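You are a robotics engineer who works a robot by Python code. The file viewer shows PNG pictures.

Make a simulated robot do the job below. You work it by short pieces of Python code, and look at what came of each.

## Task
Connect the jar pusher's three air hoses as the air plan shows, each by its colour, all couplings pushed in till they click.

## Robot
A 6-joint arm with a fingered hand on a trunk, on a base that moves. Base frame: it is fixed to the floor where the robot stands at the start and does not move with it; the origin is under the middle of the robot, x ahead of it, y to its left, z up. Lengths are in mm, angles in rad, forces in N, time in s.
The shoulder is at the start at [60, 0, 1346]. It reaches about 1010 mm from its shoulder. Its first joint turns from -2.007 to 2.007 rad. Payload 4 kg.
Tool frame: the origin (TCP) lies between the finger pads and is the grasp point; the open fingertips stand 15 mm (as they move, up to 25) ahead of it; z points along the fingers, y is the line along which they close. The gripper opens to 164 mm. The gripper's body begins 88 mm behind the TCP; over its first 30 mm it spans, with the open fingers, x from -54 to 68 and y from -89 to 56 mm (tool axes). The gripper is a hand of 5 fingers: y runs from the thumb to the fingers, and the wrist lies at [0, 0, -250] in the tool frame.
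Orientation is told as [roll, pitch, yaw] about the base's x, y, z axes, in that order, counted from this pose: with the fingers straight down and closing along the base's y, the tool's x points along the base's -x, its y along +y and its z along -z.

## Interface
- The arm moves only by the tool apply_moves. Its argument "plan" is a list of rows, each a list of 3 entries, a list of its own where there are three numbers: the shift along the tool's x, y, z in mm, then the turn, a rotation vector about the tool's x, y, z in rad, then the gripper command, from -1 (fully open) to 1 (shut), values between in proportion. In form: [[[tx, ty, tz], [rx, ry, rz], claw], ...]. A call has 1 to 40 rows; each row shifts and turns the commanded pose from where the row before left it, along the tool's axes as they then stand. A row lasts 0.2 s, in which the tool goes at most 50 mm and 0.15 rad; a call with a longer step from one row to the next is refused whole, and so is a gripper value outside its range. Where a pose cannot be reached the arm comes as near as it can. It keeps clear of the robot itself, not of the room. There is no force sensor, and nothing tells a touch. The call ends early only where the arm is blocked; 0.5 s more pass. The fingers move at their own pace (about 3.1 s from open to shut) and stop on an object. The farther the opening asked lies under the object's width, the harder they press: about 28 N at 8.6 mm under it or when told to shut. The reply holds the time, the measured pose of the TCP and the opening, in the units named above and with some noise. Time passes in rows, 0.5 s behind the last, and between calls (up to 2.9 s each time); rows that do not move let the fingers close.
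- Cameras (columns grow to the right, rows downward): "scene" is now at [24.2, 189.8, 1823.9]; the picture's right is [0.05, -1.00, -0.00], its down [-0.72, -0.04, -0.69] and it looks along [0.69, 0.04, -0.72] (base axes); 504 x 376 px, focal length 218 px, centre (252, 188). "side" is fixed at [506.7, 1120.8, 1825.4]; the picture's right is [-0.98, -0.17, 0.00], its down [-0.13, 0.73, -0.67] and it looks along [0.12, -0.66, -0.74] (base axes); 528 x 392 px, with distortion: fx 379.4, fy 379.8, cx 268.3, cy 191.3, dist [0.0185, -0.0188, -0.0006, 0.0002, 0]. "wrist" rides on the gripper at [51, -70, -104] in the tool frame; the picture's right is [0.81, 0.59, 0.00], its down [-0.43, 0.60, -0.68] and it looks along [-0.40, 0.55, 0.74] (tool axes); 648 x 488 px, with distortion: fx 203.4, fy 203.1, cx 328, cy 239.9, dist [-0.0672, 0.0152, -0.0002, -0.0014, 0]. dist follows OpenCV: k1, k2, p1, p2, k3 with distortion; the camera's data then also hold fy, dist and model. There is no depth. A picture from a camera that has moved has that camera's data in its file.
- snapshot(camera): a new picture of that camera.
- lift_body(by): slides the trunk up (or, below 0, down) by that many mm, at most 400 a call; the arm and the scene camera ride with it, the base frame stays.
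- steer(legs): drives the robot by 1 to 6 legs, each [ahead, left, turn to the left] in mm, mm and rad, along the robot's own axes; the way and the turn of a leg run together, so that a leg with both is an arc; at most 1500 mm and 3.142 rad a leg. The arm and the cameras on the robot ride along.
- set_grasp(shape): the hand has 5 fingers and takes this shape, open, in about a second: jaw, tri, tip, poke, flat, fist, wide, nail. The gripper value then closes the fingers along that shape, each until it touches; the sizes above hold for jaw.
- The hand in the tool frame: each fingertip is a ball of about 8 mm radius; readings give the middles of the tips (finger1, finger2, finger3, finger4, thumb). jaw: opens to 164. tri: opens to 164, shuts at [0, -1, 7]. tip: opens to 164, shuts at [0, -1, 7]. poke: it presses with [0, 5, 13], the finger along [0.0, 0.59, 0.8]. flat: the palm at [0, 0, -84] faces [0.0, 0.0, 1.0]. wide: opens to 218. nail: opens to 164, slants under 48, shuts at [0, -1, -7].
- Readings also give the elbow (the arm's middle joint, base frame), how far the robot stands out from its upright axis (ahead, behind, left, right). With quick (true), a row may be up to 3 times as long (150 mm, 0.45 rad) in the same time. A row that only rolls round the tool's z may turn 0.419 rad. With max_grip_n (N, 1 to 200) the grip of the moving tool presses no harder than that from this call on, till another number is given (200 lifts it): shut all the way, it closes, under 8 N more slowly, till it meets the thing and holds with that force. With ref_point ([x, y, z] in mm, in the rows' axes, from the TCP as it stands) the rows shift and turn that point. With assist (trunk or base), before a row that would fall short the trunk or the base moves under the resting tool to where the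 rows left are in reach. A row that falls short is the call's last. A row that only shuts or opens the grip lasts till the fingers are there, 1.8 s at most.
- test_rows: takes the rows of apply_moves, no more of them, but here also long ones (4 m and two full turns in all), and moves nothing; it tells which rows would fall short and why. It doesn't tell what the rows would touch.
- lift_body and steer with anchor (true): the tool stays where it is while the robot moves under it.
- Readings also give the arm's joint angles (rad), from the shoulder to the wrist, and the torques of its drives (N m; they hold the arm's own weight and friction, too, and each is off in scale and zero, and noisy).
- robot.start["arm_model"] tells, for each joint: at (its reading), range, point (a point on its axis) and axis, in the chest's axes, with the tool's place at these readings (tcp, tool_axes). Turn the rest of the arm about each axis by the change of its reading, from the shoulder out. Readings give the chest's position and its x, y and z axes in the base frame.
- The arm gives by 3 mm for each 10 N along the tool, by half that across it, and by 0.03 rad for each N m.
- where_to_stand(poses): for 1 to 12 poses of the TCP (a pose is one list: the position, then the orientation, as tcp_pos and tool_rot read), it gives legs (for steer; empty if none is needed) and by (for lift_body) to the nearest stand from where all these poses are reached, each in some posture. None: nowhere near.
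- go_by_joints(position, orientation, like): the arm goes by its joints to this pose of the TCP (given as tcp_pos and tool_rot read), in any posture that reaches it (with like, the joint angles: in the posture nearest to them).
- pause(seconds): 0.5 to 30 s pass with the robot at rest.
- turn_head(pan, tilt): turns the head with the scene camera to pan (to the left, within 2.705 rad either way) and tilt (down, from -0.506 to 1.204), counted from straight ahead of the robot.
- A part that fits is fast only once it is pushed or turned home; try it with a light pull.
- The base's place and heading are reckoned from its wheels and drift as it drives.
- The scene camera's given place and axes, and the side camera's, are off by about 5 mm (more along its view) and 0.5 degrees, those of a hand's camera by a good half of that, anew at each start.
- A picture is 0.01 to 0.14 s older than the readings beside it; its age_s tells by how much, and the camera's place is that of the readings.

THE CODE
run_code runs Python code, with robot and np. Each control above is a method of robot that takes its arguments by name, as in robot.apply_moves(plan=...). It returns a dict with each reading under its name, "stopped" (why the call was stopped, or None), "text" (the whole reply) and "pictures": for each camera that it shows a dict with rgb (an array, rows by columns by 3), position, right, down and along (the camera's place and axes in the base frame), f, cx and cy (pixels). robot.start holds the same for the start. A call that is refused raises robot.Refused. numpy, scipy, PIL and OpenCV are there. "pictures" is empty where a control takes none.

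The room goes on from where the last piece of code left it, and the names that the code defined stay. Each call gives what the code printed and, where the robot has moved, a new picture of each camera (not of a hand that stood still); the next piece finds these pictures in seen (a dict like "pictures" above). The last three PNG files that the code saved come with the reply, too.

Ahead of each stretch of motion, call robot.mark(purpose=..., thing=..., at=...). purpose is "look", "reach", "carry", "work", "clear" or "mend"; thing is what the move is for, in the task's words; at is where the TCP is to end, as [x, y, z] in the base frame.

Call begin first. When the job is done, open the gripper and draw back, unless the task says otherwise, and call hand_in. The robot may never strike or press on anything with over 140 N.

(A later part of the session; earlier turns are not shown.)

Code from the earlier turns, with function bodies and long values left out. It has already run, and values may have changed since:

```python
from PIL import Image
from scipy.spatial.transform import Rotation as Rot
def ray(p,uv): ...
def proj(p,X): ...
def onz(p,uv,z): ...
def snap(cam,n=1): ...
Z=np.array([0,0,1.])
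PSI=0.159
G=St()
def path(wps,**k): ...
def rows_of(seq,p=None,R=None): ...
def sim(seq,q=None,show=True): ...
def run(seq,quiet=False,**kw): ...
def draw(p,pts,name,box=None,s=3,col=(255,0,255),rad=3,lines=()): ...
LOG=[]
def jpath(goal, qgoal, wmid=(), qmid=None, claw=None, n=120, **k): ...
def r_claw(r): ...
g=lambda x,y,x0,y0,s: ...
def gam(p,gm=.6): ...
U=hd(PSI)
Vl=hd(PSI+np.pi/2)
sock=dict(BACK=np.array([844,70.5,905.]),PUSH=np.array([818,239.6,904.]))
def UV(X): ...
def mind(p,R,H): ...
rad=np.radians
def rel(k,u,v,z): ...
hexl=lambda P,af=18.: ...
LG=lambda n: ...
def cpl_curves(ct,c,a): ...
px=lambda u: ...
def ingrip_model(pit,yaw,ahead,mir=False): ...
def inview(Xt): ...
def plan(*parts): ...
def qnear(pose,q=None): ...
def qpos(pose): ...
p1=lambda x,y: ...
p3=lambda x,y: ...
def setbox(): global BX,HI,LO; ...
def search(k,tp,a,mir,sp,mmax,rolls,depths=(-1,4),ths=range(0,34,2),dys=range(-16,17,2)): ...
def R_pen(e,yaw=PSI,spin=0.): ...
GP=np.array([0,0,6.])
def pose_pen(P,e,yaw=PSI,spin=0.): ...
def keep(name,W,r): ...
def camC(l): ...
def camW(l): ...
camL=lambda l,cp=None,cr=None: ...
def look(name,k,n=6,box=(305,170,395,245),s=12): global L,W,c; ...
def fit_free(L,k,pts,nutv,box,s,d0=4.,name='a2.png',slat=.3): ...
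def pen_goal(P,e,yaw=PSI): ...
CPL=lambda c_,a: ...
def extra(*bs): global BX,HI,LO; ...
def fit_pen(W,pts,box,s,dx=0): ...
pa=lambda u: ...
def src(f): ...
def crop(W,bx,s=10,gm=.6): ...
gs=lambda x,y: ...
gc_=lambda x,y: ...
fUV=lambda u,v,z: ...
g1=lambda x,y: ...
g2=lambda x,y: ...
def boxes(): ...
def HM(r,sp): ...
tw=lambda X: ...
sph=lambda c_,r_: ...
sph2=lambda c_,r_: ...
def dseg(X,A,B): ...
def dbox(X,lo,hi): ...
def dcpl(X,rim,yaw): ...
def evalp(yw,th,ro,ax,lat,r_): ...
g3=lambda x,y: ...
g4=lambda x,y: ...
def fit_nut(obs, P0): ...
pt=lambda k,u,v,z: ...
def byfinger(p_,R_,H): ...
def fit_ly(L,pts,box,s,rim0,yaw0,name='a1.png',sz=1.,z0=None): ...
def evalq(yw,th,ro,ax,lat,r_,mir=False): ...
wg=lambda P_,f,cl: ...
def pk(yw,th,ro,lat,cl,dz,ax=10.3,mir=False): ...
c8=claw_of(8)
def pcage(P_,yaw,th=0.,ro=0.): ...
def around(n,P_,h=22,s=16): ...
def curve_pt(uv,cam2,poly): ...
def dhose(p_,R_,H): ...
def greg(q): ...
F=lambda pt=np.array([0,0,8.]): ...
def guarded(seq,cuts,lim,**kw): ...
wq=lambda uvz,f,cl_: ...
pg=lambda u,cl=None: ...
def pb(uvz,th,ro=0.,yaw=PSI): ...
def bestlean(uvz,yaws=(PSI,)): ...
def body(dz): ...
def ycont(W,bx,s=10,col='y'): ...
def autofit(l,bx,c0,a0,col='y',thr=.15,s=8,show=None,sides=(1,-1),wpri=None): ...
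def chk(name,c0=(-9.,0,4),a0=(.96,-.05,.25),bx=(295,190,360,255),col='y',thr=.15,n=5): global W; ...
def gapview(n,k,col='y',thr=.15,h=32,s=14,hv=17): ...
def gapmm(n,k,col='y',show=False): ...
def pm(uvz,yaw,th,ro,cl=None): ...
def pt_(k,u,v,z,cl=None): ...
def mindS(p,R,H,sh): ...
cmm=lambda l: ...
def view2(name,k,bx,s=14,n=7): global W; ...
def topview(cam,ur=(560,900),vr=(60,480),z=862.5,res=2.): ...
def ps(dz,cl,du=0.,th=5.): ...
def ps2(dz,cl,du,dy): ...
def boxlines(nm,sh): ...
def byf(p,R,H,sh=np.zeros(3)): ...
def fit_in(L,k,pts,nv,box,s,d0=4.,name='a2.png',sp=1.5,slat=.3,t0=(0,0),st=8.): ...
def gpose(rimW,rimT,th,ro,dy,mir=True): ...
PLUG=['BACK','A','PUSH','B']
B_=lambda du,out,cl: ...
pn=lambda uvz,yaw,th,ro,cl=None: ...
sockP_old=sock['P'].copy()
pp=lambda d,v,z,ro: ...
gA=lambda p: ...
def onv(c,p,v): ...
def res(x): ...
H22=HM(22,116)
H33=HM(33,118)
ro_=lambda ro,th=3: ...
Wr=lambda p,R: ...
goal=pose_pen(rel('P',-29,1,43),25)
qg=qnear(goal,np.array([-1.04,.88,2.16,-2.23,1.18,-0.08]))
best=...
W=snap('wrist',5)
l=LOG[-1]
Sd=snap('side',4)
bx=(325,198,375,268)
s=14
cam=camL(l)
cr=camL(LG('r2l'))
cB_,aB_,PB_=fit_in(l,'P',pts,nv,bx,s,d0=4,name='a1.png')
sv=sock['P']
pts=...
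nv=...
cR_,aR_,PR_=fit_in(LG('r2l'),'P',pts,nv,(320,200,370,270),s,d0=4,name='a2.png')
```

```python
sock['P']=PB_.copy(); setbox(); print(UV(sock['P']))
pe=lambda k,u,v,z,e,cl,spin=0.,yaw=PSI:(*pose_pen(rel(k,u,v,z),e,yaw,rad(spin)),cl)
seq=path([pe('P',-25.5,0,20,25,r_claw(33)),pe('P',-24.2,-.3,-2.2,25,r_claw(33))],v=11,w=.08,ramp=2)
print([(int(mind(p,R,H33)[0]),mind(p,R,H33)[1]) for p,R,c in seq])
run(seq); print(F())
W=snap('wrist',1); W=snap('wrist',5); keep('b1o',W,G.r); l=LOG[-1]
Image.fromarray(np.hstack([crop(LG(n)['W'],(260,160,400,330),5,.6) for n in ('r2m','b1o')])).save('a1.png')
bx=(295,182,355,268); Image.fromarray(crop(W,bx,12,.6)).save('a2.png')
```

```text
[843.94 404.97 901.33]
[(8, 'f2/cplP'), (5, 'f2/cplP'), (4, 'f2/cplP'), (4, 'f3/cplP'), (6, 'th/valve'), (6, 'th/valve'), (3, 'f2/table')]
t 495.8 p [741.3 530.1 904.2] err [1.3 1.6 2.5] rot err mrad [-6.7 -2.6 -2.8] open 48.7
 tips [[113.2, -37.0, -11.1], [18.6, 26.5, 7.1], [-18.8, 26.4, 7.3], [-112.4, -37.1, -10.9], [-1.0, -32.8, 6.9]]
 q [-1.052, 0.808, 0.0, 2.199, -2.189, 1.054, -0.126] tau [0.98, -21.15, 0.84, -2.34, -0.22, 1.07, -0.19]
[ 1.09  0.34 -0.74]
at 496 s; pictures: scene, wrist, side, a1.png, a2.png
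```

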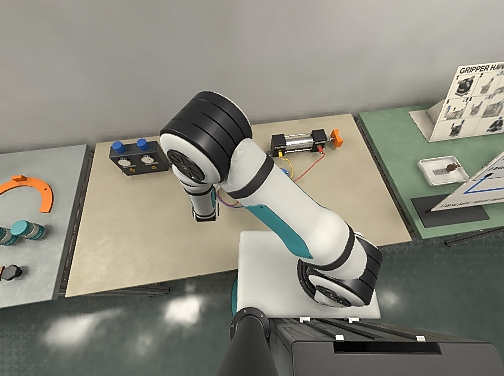

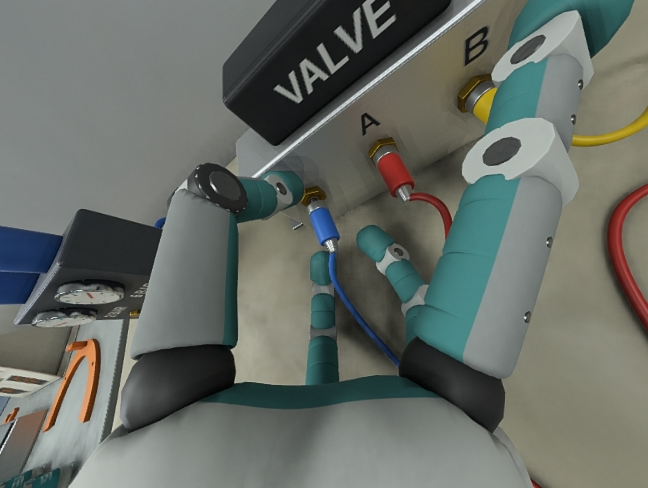

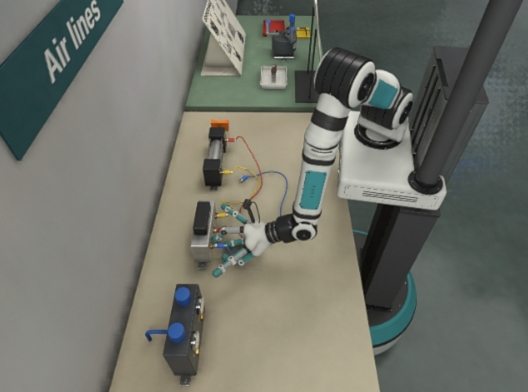

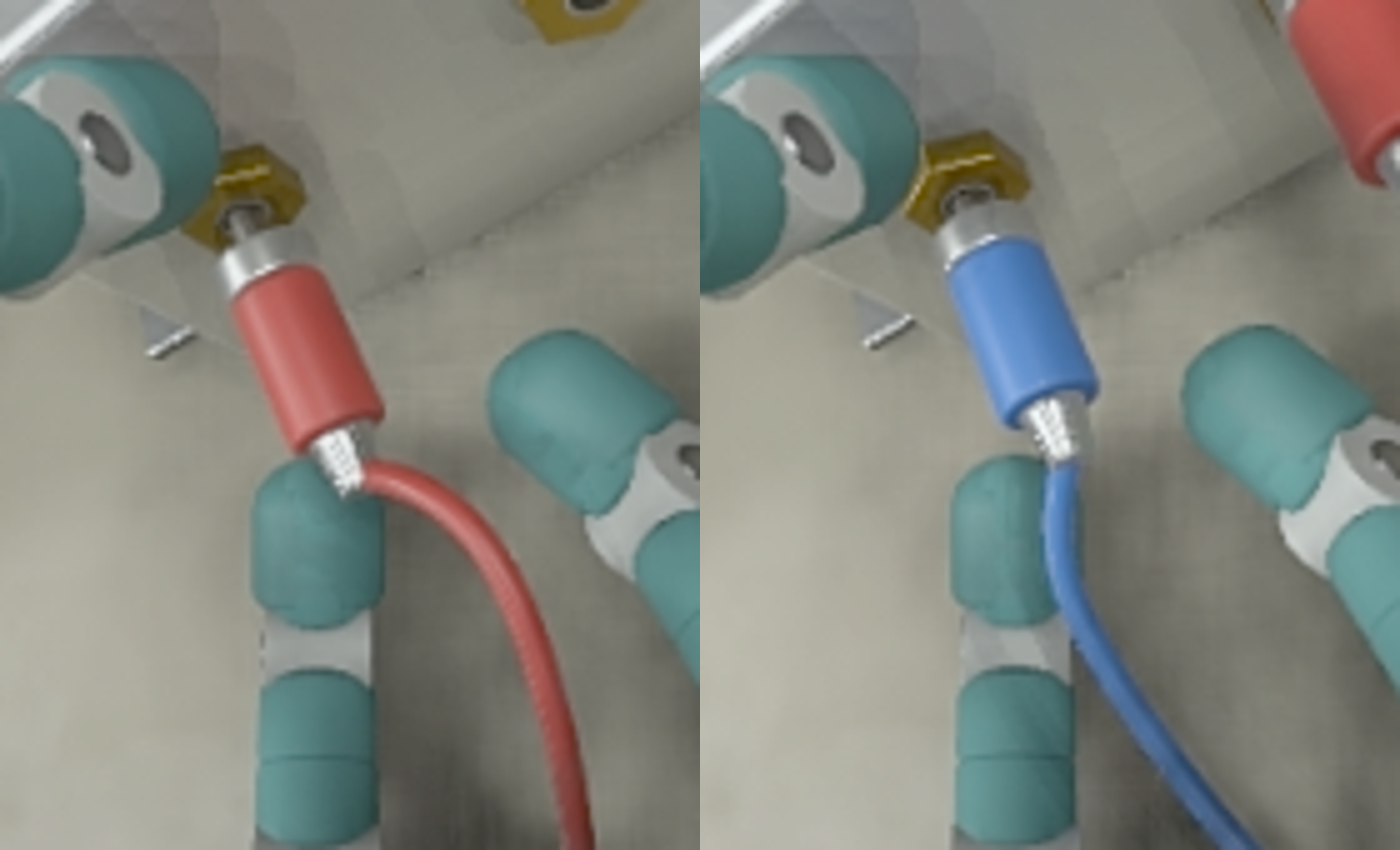

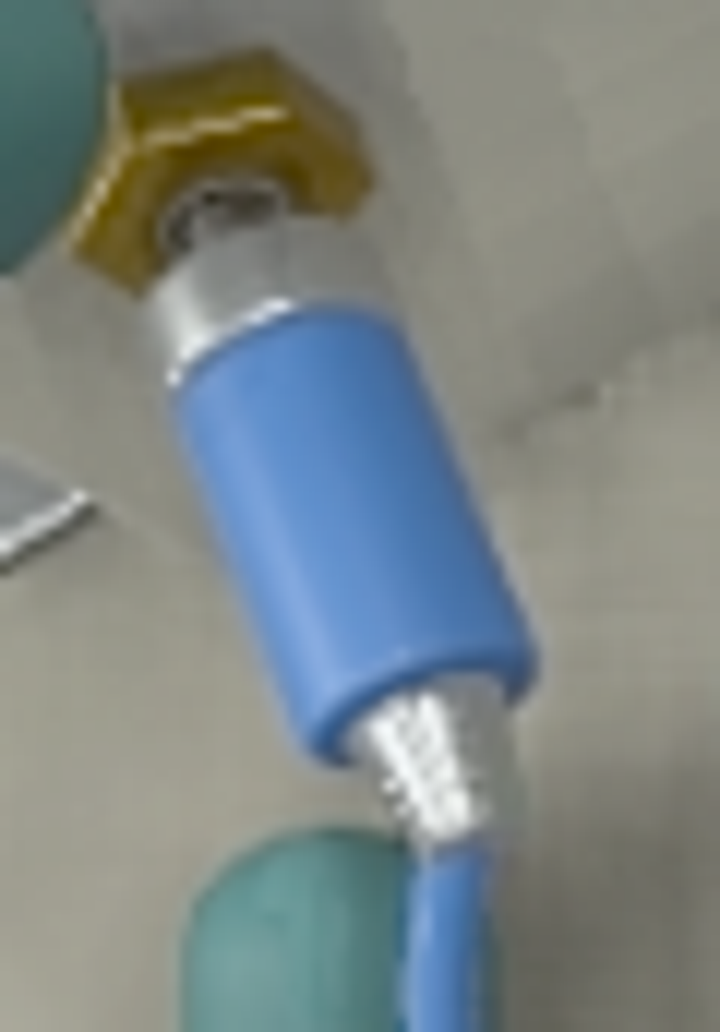

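```python
pts={'s':[(148,320),(178,420),(235,565),(292,715),(385,270),(425,385),(480,520),(532,645)],'front':[(195,368),(255,328),(330,306),(385,315)],'rim':[(310,758),(335,768),(535,680)],'collar':[(180,258),(240,228),(300,215)]}
nv={(0,0):(132,142),(1,0):(75,248),(2,0):(138,297),(3,0):(285,262),(4,0):(374,188),(5,0):(285,112),(0,5):(112,85),(5,5):(265,47)}
del nv[(3,0)]
cB_,aB_,PB_=fit_in(l,'P',pts,nv,bx,12,d0=4,name='a1.png',t0=(0,8))
print('centre',UV(cB_+10.9*aB_)-UV(PB_), 'P',UV(PB_))
for n in ('r2m','r2n','r2o','r2q','r2t','r2v'):
    L_=LG(n); c_=camL(L_); print(n,proj(c_,sockP_old))
Image.fromarray(np.hstack([crop(LG(n)['W'],(295,182,375,288),6,.6) for n in ('r2o','r2q','r2t')])).save('a2.png')
```

```text
b1o depth 4.2 dir [ 0.44 10.11] shift [ 0.04 -0.53 -0.04] rim tool [0.86 6.42 0.43] a tool [-0.01 -0.57  0.82] cost 34.1
centre [-21.26  -0.54  -3.73] P [843.97 404.44 901.29]
r2m [308.11 202.76]
r2n [317.02 204.24]
r2o [317.02 204.24]
r2q [266.1  242.06]
r2t [267.13 258.7 ]
r2v [266.28 241.72]
at 496 s; pictures: a1.png, a2.png
```

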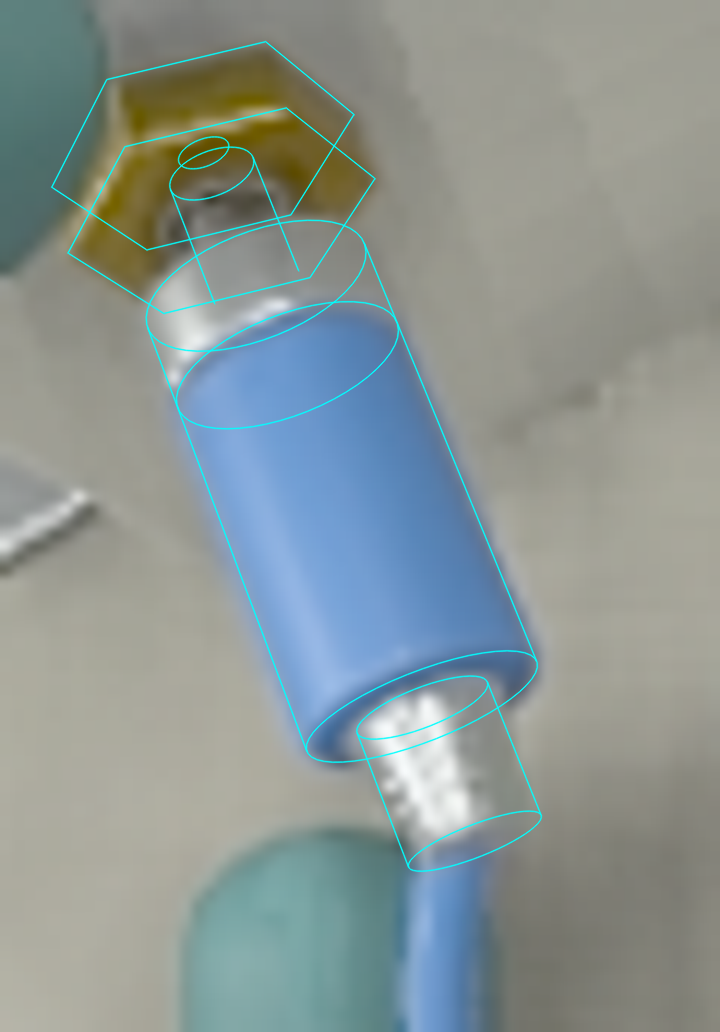

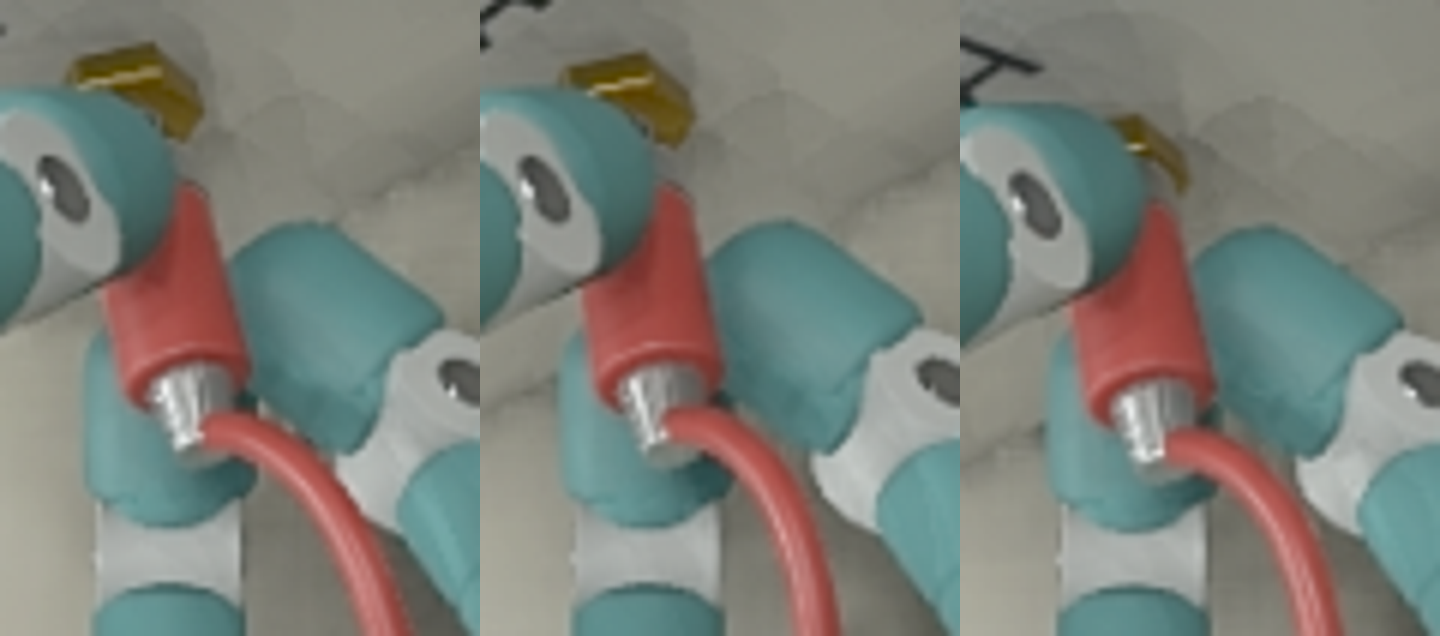

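```python
sock['P']=PB_.copy(); setbox()
Hp=HM(13.5,104); Hp2=HM(13.5,94)
PL=list(PLUG); PLUG.remove('P'); setbox()
for e in (13,15,17,19,21):
    for H_,nm in ((Hp,'104'),(Hp2,'94')):
        print(e,nm,[(sp,round(float(mind(*pose_pen(rel('R1',-28+9.5+1.5,0,1),e,PSI,rad(sp)),H_)[0]),1),mind(*pose_pen(rel('R1',-28+9.5+1.5,0,1),e,PSI,rad(sp)),H_)[1]) for sp in (0,5,10,15)])
PLUG[:]=PL; setbox()
```

```text
13 104 [(0, 5.3, 'f1/gauge'), (5, 4.4, 'f2/table'), (10, 2.4, 'f2/table'), (15, 0.7, 'f2/table')]
13 94 [(0, 2.1, 'f1/gauge'), (5, 4.4, 'f2/table'), (10, 2.4, 'f2/table'), (15, 0.7, 'f2/table')]
15 104 [(0, 4.4, 'f1/gauge'), (5, 6.4, 'f2/table'), (10, 4.4, 'f2/table'), (15, 2.8, 'f2/table')]
15 94 [(0, 1.8, 'f1/gauge'), (5, 6.4, 'f2/table'), (10, 4.4, 'f2/table'), (15, 2.8, 'f2/table')]
17 104 [(0, 3.5, 'f1/gauge'), (5, 8.5, 'f2/table'), (10, 6.5, 'f2/table'), (15, 4.9, 'f2/table')]
17 94 [(0, 1.5, 'f1/gauge'), (5, 8.3, 'f1/reg'), (10, 6.5, 'f2/table'), (15, 4.9, 'f2/table')]
19 104 [(0, 2.6, 'f1/gauge'), (5, 9.1, 'th/reg'), (10, 8.6, 'f2/table'), (15, 7.0, 'f2/table')]
19 94 [(0, 1.3, 'f1/gauge'), (5, 7.6, 'f1/reg'), (10, 8.6, 'f2/table'), (15, 7.0, 'f2/table')]
21 104 [(0, 1.9, 'f1/gauge'), (5, 8.7, 'th/reg'), (10, 8.7, 'th/reg'), (15, 8.8, 'th/reg')]
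21 94 [(0, 1.4, 'f1/gauge'), (5, 6.9, 'f1/reg'), (10, 8.7, 'th/reg'), (15, 8.8, 'th/reg')]
at 496 s; pictures: none, as the robot has not moved
```

```python
sq=[pe('P',-24.1,-.2,-1.8,24,r_claw(28)),pe('P',-23.9,-.1,-1.1,22.3,r_claw(23)),pe('P',-23.7,0,-.3,20.5,r_claw(18.5)),pe('P',-23.5,0,.5,19,r_claw(15)),pe('P',-23.5,0,1.,19,c8),pe('P',-23.5,0,1.,19,c8)]
run(sq,max_grip_n=24); print(F())
W=snap('wrist',1); W=snap('wrist',5); keep('b1p',W,G.r); l=LOG[-1]
Image.fromarray(np.hstack([crop(LG(n)['W'],(295,182,375,288),9,.6) for n in ('r2o','b1p')])).save('a1.png')
```

```text
t 497.9 p [741.8 530.6 907.1] err [1.3 2.3 2.9] rot err mrad [-1.   0.  -3.8] open 16.9
 tips [[99.9, -33.4, -0.5], [8.2, 9.7, 4.7], [-7.7, 9.8, 4.0], [-101.4, -32.8, -0.7], [0.7, -12.6, 4.2]]
 q [-1.07, 0.871, 0.0, 2.183, -2.204, 1.189, -0.073] tau [0.53, -19.64, 1.05, -1.35, -0.06, 0.62, -0.2]
[-0.08  0.11 -2.47]
at 498 s; pictures: scene, wrist, side, a1.png
```

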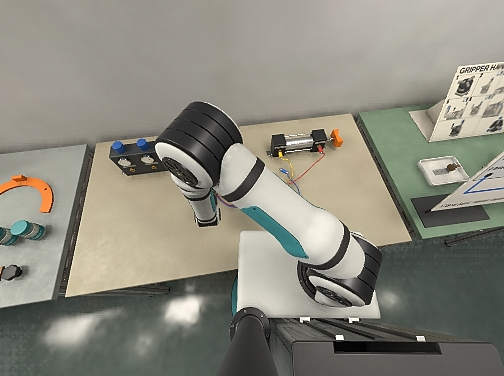

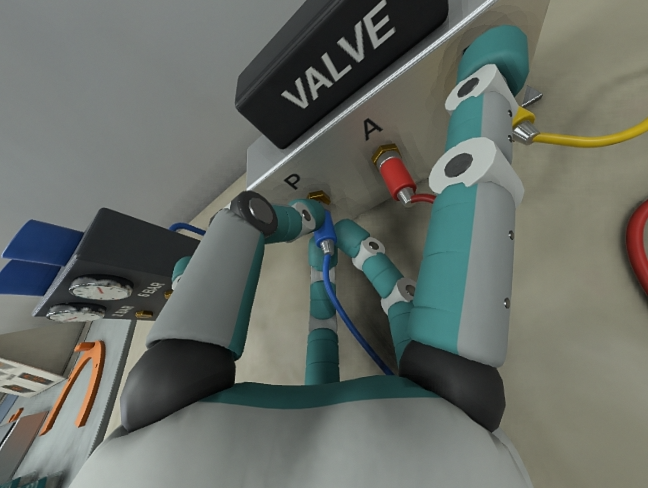

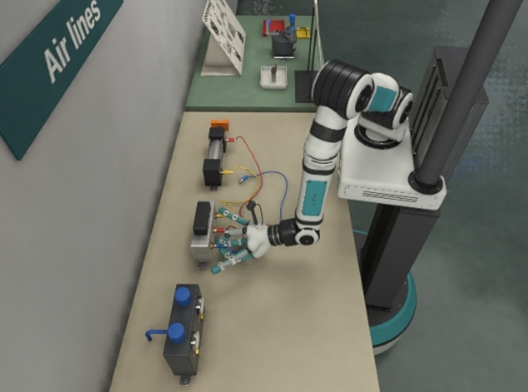

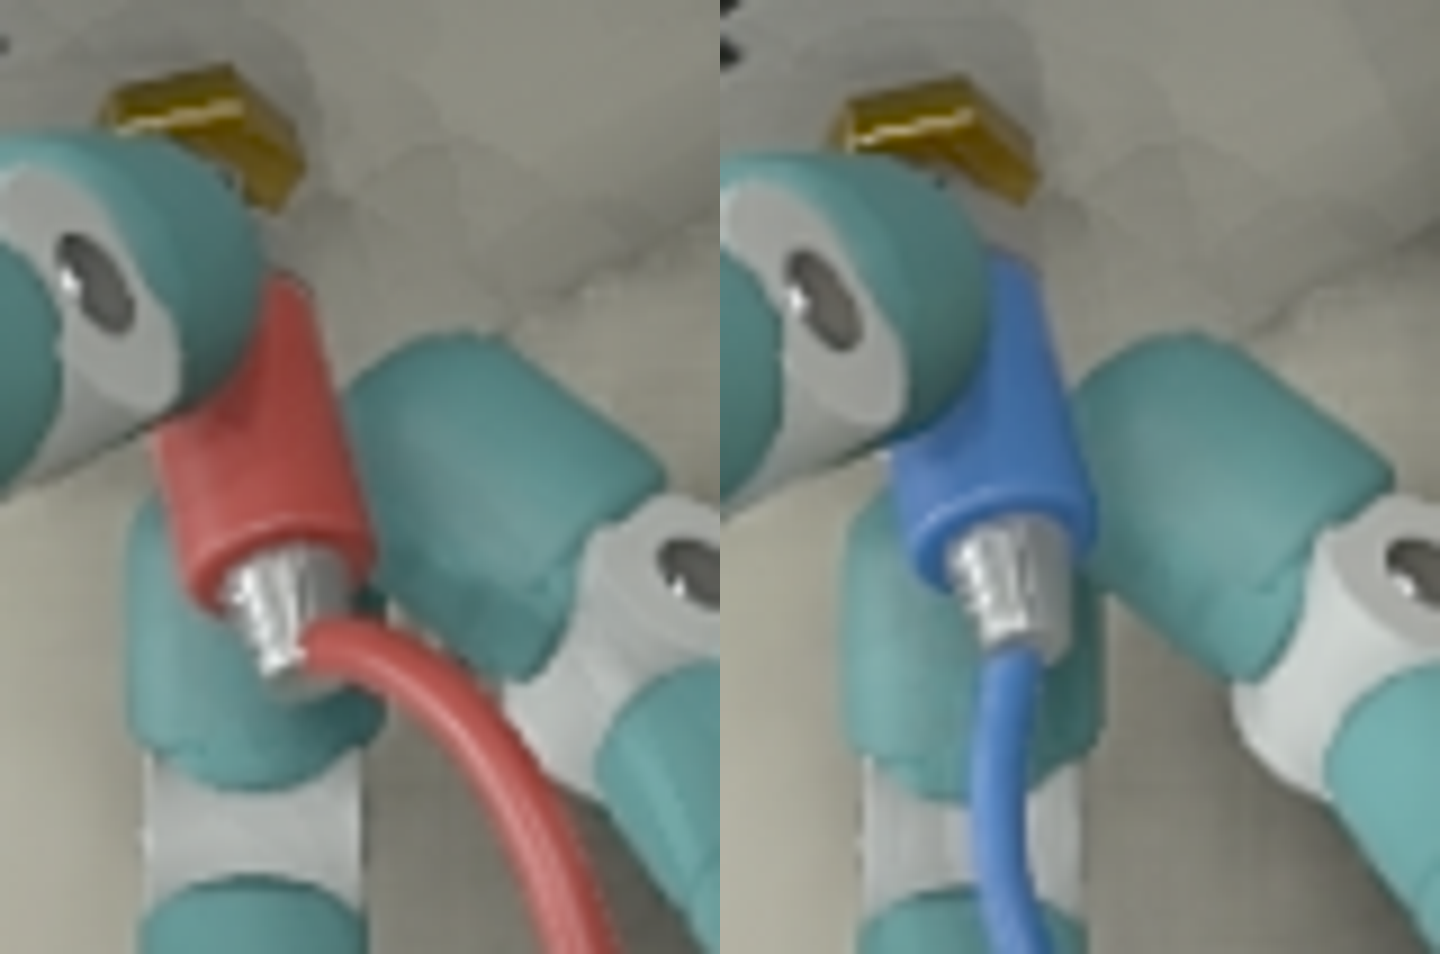

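```python
bx=(295,182,375,288)
o=720
pts={'s':[(1035-o,265),(1058-o,350),(1078-o,430),(1095-o,505),(890-o,460),(900-o,510),(912-o,555)],'rim':[(925-o,578),(945-o,590),(1090-o,545),(1080-o,560),(935-o,520),(1000-o,492),(1060-o,492)],'front':[(1005-o,250),(1028-o,257)]}
nv={(0,0):(853-o,140),(5,0):(975-o,110),(4,0):(1043-o,175),(0,5):(845-o,105),(5,5):(962-o,75)}
cB_,aB_,PB_=fit_in(l,'P',pts,nv,bx,9,d0=4,name='a1.png',t0=(0,2))
tipP=l['Rc'].T@(cB_+36.7*aB_-l['pc']); aP=l['Rc'].T@aB_; print('tip tool',tipP,np.degrees(np.arctan2(aP[:2],aP[2])),UV(PB_))
t_,a_,im=fit_pen(W,pts,bx,9); Image.fromarray(im).save('a2.png')
Image.fromarray(crop(W,(300,185,350,265),14,.6)).save('a3.png')
```

```text
b1p depth 4.2 dir [-0.51 -0.01] shift [-0.75 -0.46  0.87] rim tool [ 0.38  3.33 -3.2 ] a tool [ 0.01 -0.33  0.95] cost 9.4
tip tool [ 0.71 -8.61 31.5 ] [  0.54 -18.99] [843.22 403.98 902.16]
rim [ 0.77  2.74 -4.  ] axis deg [  0.77 -19.16] tip [ 1.23 -9.3  30.66] cost 3.0
at 498 s; pictures: a1.png, a2.png, a3.png
```

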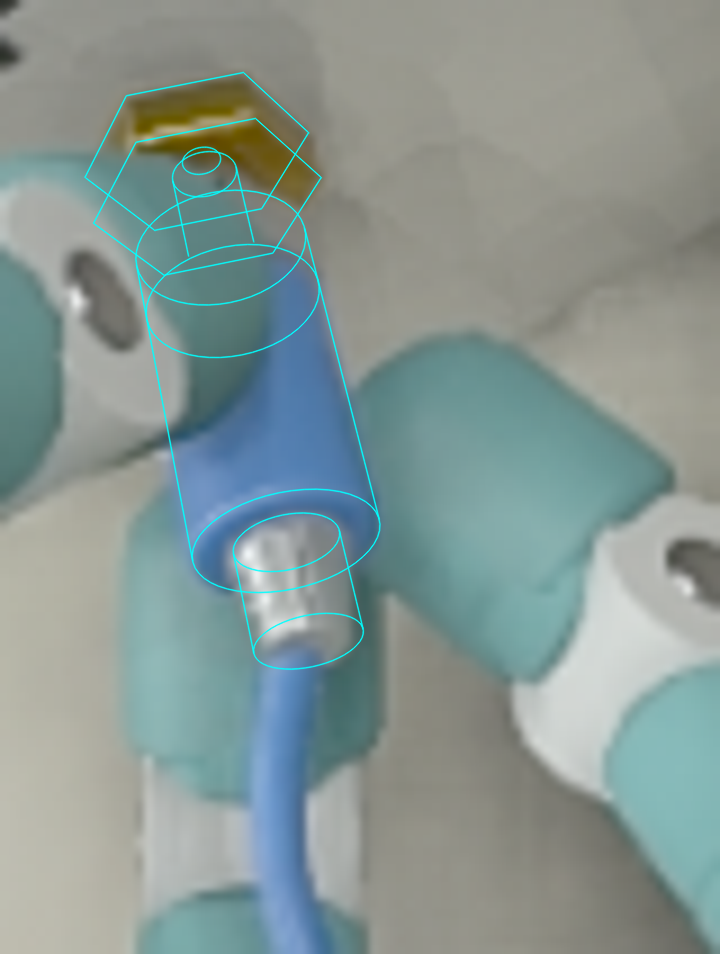

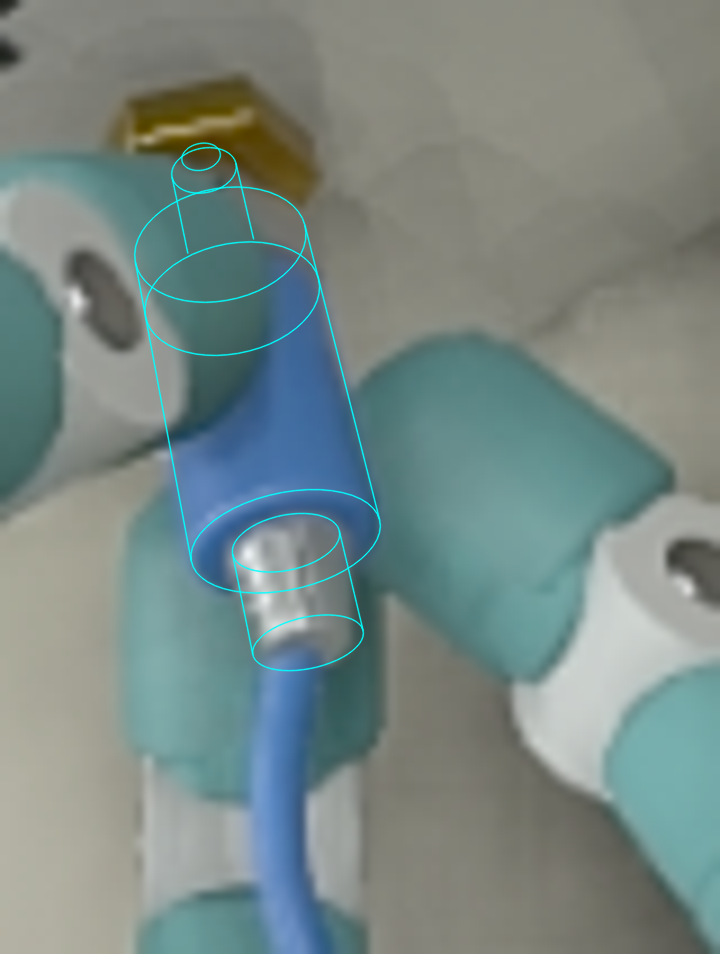

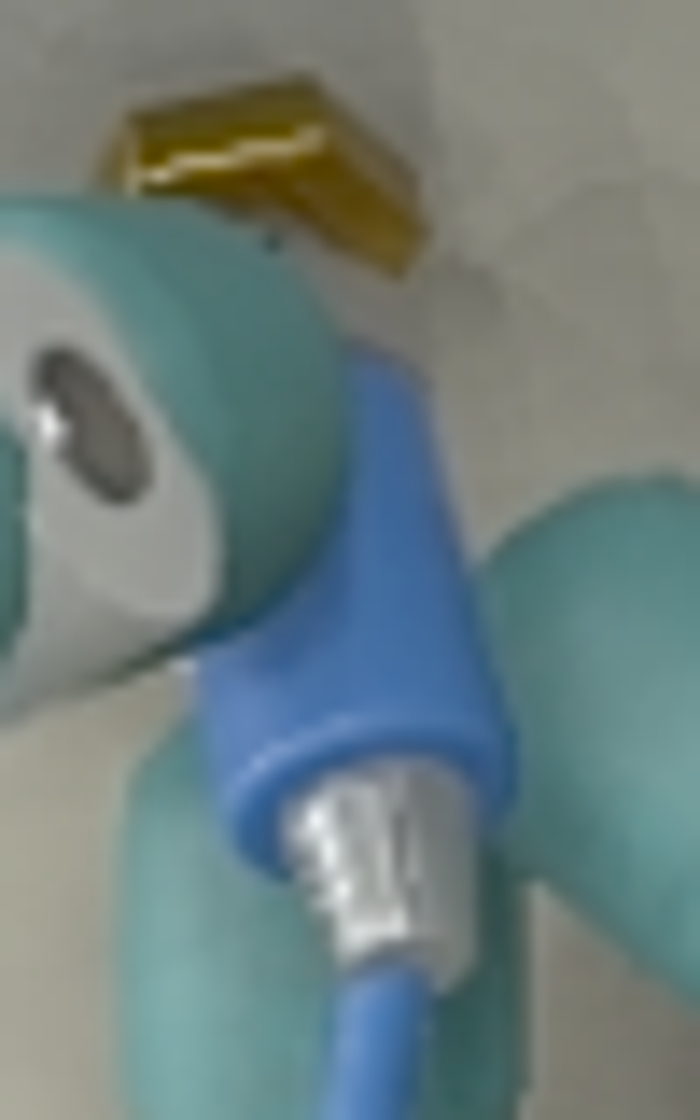

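```python
PLUG.remove('P'); setbox(); sock['P']=PB_.copy()
def ptp(k,u,v,z,spin=0.,e=19.,dy=0.,cl=None):
    R=Rot.from_rotvec(U*rad(spin)).as_matrix()@R_pen(rad(e),PSI+rad(dy)); return rel(k,u,v,z)-R@tipP,R,(G.claw if cl is None else cl)
print(UV(ptp('P',4.2,0,0)[0]-G.pc))
robot.mark(purpose='carry',thing='blue hose coupling',at=[float(x) for x in ptp('R1',9.5,0,0,6)[0]])
pA,RA=G.pc.copy(),G.Rc.copy()
s1=[(pA-d*U+z*Z,RA,c8) for d,z in((1.5,.4),(4,.6),(7.5,.6),(12,.8))]
seq=plan(lambda:s1,lambda:path([ptp('P',-24,14,5,0),ptp('P',-40,120,12,2),ptp('R1',-34,-50,7,5),ptp('R1',-19,0,0,6)],v=26,w=.08,ramp=2))
Q=sim(seq); print([(int(mind(p,R,Hp)[0]),mind(p,R,Hp)[1]) for p,R,c in seq])
run(seq); print(F())
W=snap('wrist',1); W=snap('wrist',5); keep('b1q',W,G.r); l=LOG[-1]
Image.fromarray(gam(W,.6)['rgb']).resize((1296,976),Image.BICUBIC).save('a3.png')
bx=(290,160,350,265); Image.fromarray(crop(W,bx,12,.5)).save('a1.png')
draw(gam(camL(l),.5),[],'a2.png',bx,12,lines=[hexl(sock['R1'],16),hexl(sock['R1']+5*U,16)]+list(cpl_curves(camL(l),G.pc+G.Rc@(tipP-36.7*aP),G.Rc@aP).values()),col=(0,255,255))
```

```text
[0.04 0.25 0.03]
rows 19 end q [-1.39  1.19  1.31 -1.66  1.08 -0.57] min margins [0.56 1.17 0.36 0.65 0.21 2.43] max step [0.05 0.05 0.1  0.06 0.01 0.05]
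[(10, 'f2/table'), (11, 'f2/table'), (11, 'f2/table'), (11, 'f2/table'), (13, 'f2/table'), (15, 'f2/table'), (18, 'f2/table'), (20, 'f2/table'), (21, 'f2/table'), (21, 'f2/table'), (21, 'f2/table'), (20, 'f2/table'), (20, 'f2/table'), (18, 'f2/table'), (17, 'f2/table'), (16, 'f2/table'), (13, 'f2/table'), (10, 'f2/table'), (9, 'f2/table')]
t 502.4 p [673.2 823.4 908.3] err [1.3 1.8 2.6] rot err mrad [-3.2 -3.4  4.9] open 17.2
 tips [[99.9, -33.4, -0.5], [8.2, 9.7, 4.7], [-7.4, 9.8, 4.1], [-90.5, -29.2, 4.9], [0.7, -12.6, 4.2]]
 q [-1.393, 1.18, 0.0, 1.314, -1.669, 1.084, -0.578] tau [-0.23, -29.67, 1.08, -6.18, -0.86, 0.8, -0.18]
[-1.17  0.44  0.49]
at 502 s; pictures: scene, wrist, side, a3.png, a1.png, a2.png
```

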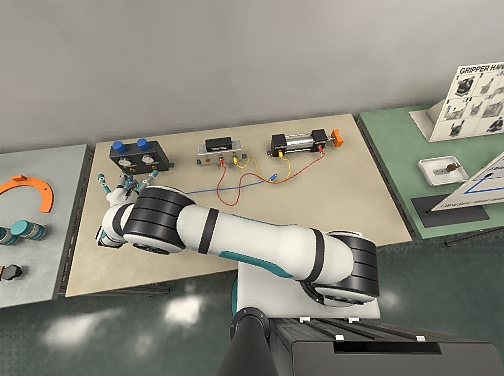

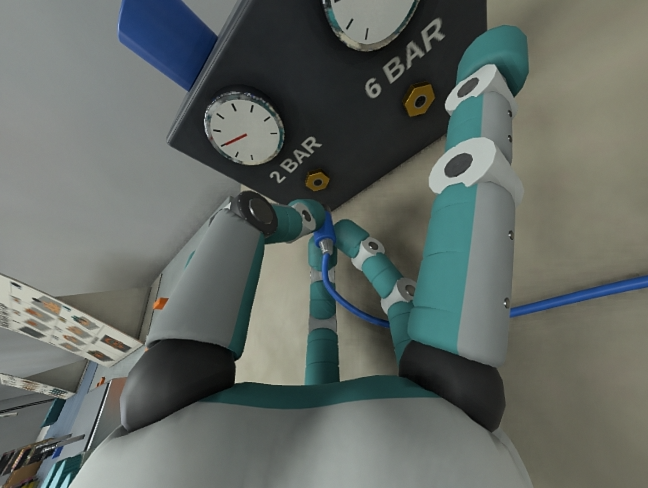

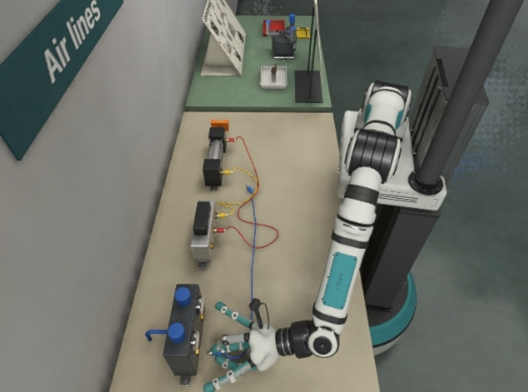

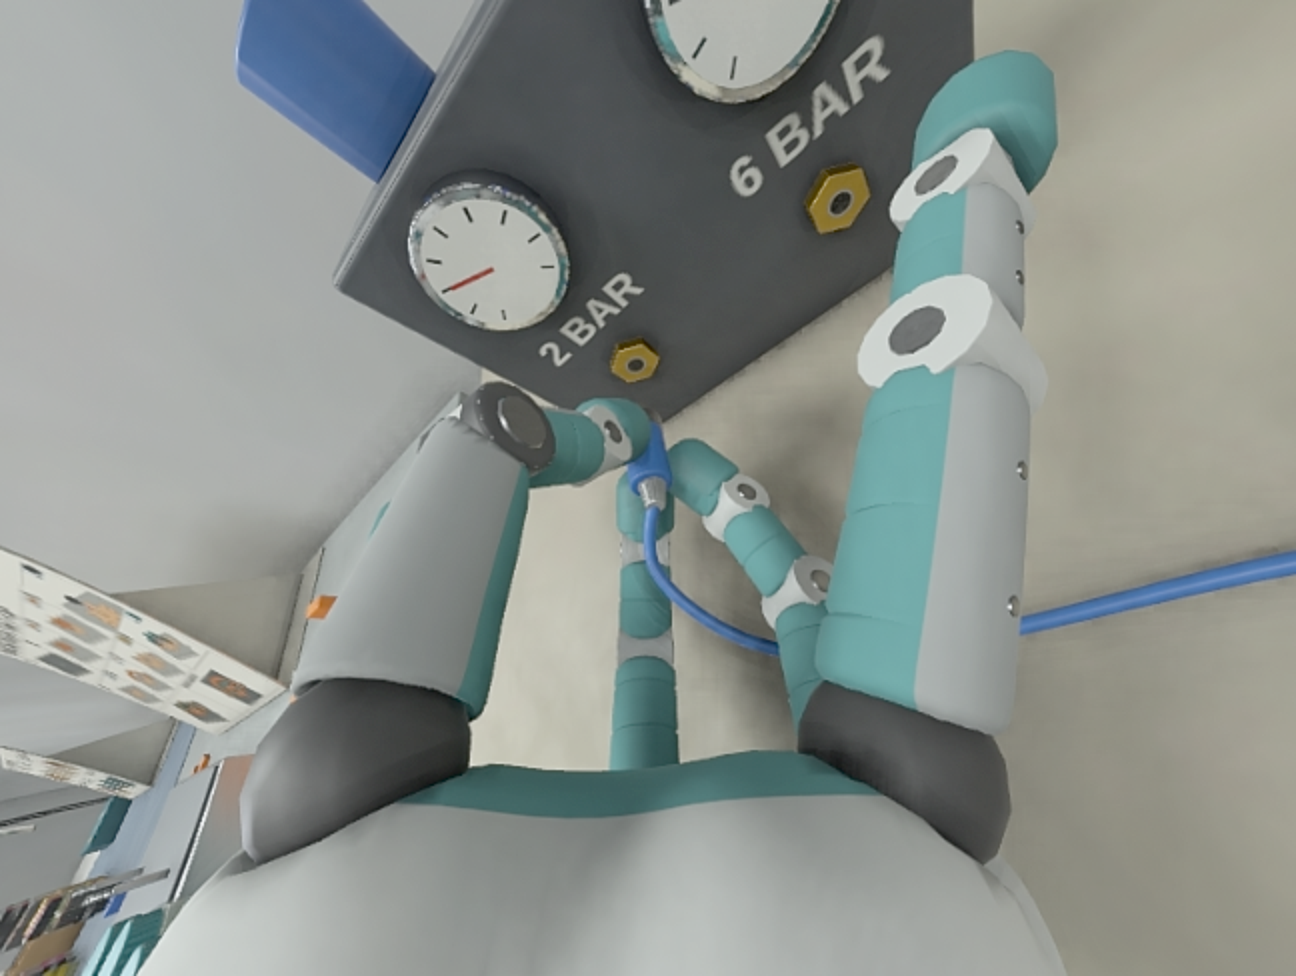

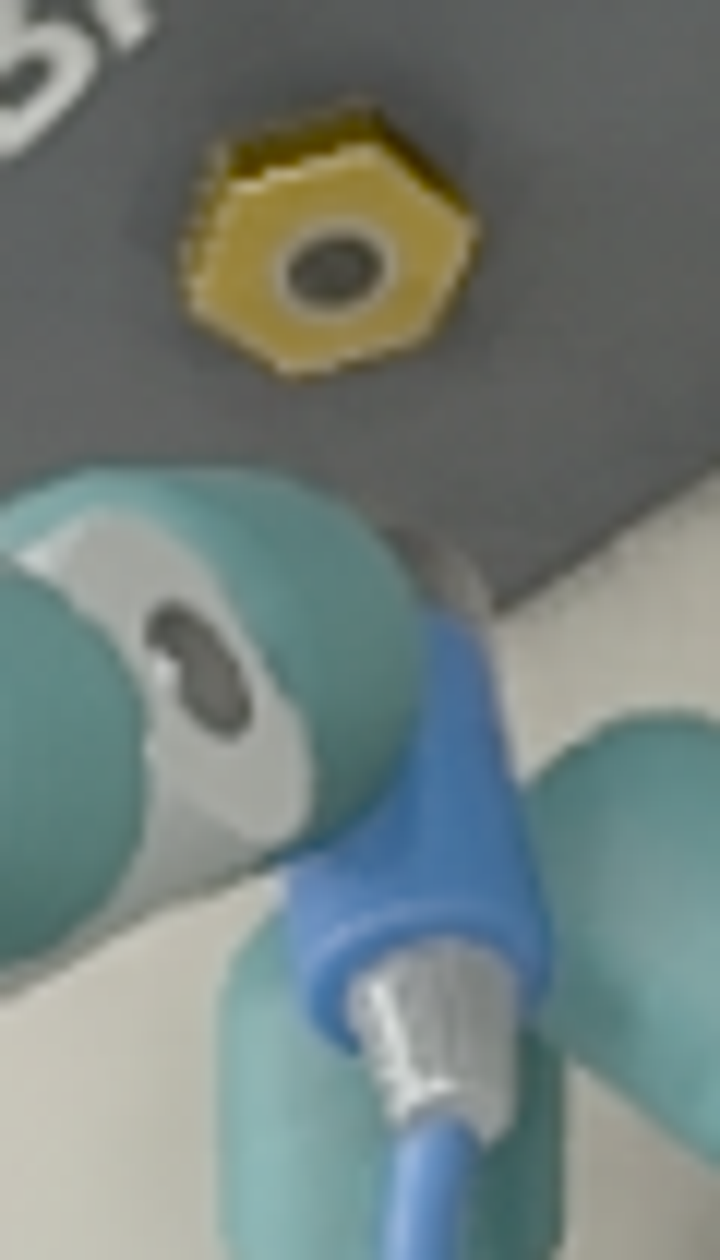

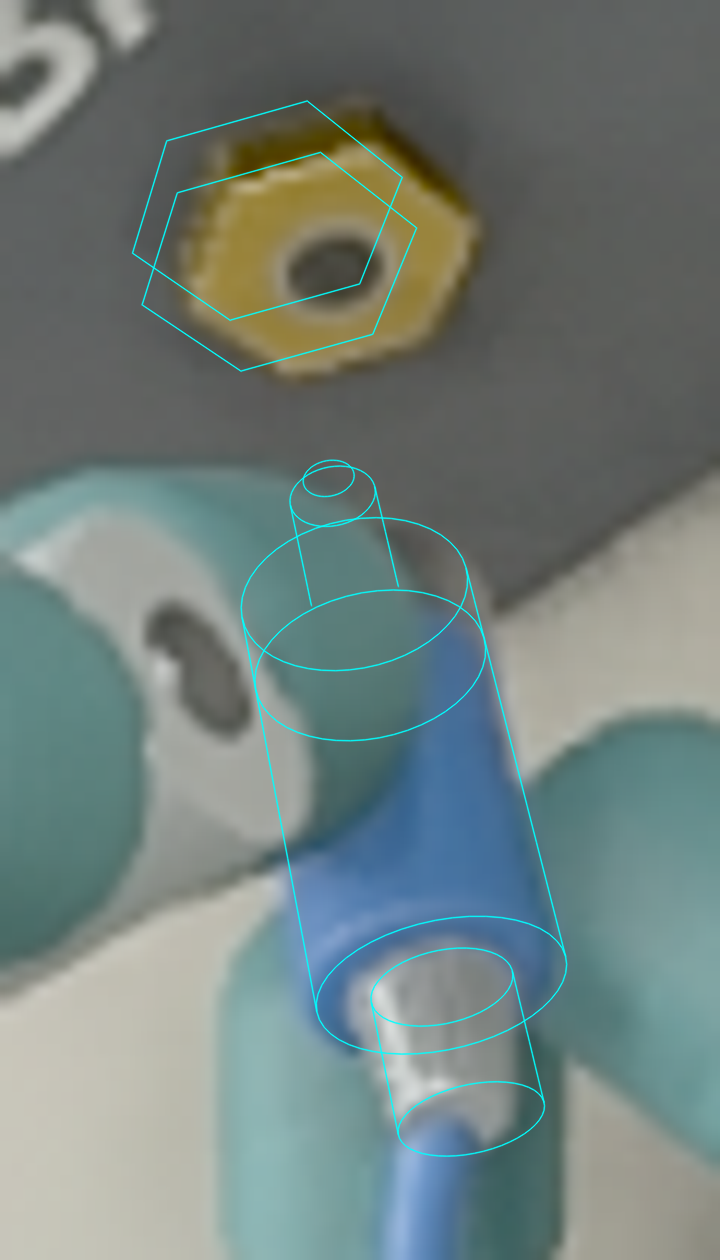

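```python
obsN=[('b1q',(290,160),12,{(0,0):(232,190),(1,0):(188,300),(2,0):(292,378),(3,0):(428,342),(4,0):(478,230),(5,0):(375,143),(0,5):(222,140),(5,5):(368,97)})]
P1=fit_nut(obsN,sock['R1']); print(UV(P1))
pts={'s':[(490,640),(508,740),(528,830),(548,915),(283,880),(293,935),(303,985),(488,600)],'rim':[(318,1030),(345,1050),(551,965),(540,1005),(340,940),(430,903),(510,912)],'front':[(440,600),(470,618)],'collar':[(420,528),(455,548),(480,580)]}
t_,a_,im=fit_pen(W,pts,bx,12); Image.fromarray(im).save('a1.png')
b2=(395,70,445,130); Image.fromarray(crop(W,b2,14,.5)).save('a2.png')
Image.fromarray(crop(W,(230,100,470,230),6,.5)).save('a3.png')
```

```text
shift [-5.31 -4.83  1.24] rms 0.29 sd [1.1  0.52 0.83]
[839.81 699.58 904.74]
rim [ 0.55  1.94 -4.24] axis deg [  0.77 -14.11] tip [ 1.03 -7.01 31.35] cost 5.0
at 502 s; pictures: a1.png, a2.png, a3.png
```

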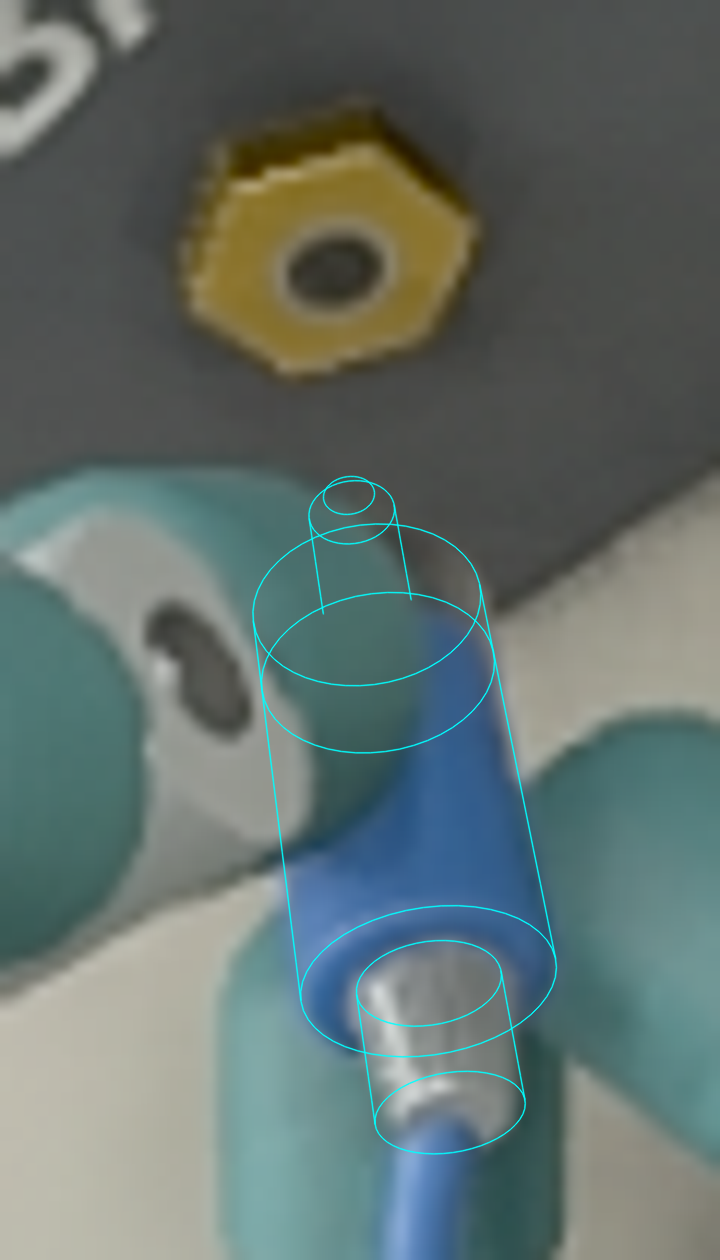

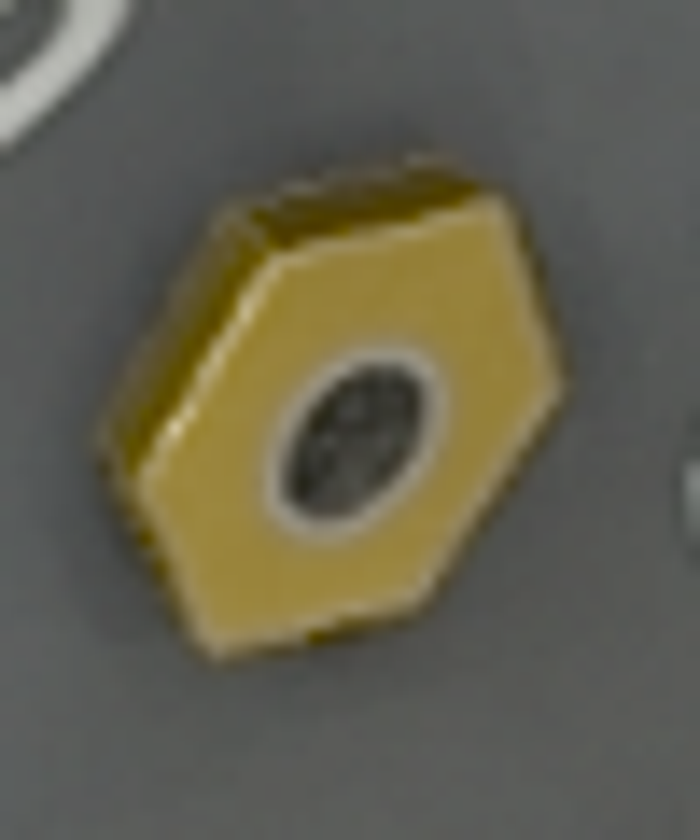

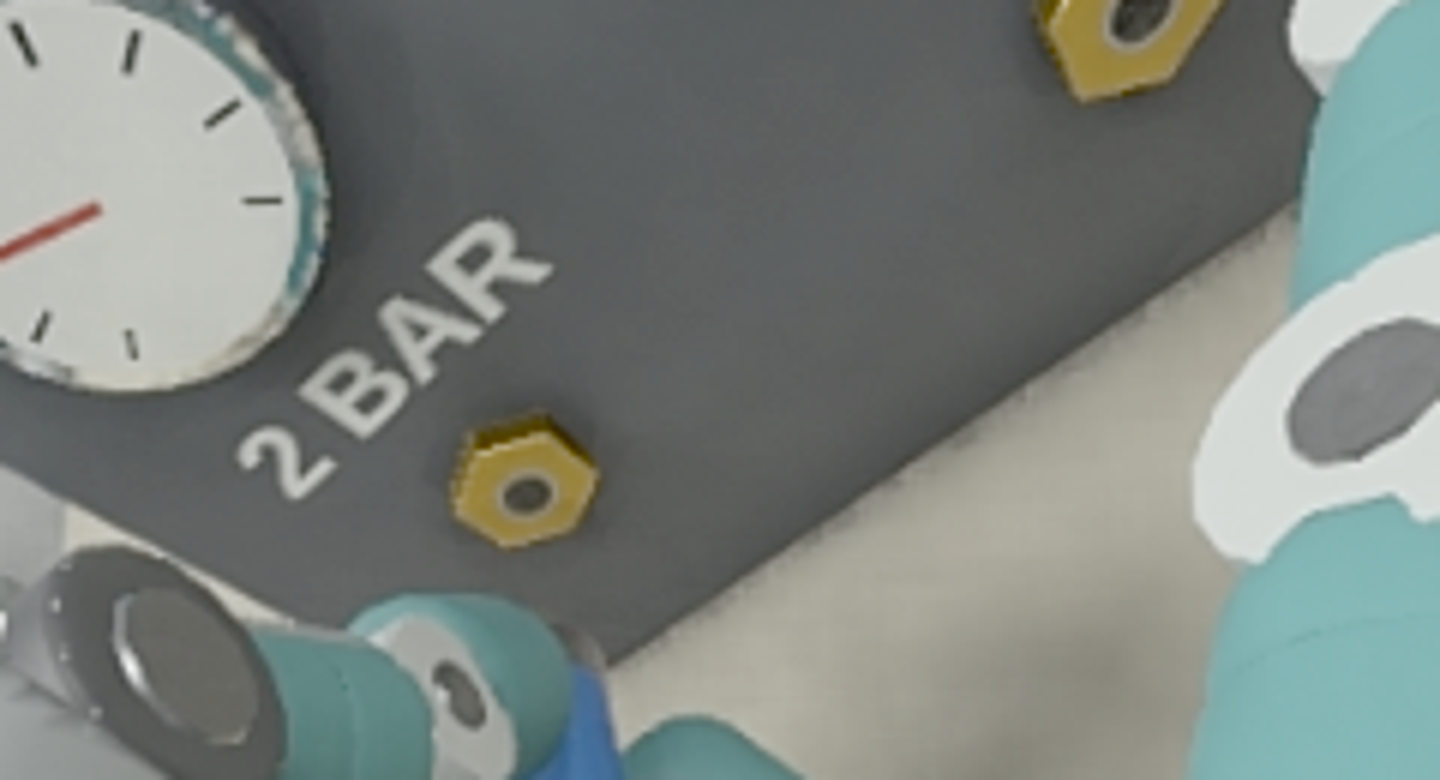

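```python
cam=camL(l)
for p in [(620,660),(800,541),(1000,402),(1280,212)]: print(UV(onz(cam,g(*p,230,100,6),859.8)))
P2=fit_nut([('b1q',(395,70),14,{(0,0):(275,258),(1,0):(137,490),(2,0):(208,658),(3,0):(422,608),(4,0):(568,385),(5,0):(500,195),(0,5):(228,208),(1,5):(98,440),(5,5):(435,153)})],sock['R1']-84*Vl); print(UV(P2))
def onu(c,p,u):
    o,d=ray(c,p); return o+d*(u-o@U)/(d@U)
h1=g(335,270,290,160,12); h2=g(355,442,395,70,14)
for u in (839,840,841,842,843,844,845): print(u,UV(onu(cam,h1,u)),UV(onu(cam,h2,u)))
W2=snap('wrist',12); a=W2['rgb'].astype(float)[190:222,305:340]; a=np.clip((a-20)*3.2,0,255).astype(np.uint8)
Image.fromarray(a).resize((35*24,32*24),Image.BICUBIC).save('a1.png')
# same nut fit at valve A/P in this grip for the bias
print(UV(PB_))
```

```text
[849.25 717.94 859.8 ]
[848.02 683.13 859.8 ]
[847.99 649.74 859.8 ]
[847.44 610.43 859.8 ]
shift [-5.95 -2.07  0.79] rms 0.31 sd [0.71 0.16 0.53]
[839.17 618.34 904.29]
839 [839.   699.3  905.15] [839.   618.28 904.24]
840 [840.   699.78 904.37] [840.   618.06 903.45]
841 [841.   700.27 903.59] [841.   617.84 902.65]
842 [842.   700.75 902.81] [842.   617.62 901.86]
843 [843.   701.23 902.02] [843.   617.4  901.07]
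844 [844.   701.72 901.24] [844.   617.18 900.28]
845 [845.   702.2  900.46] [845.   616.96 899.49]
[843.22 403.98 902.16]
at 502 s; pictures: a1.png
```

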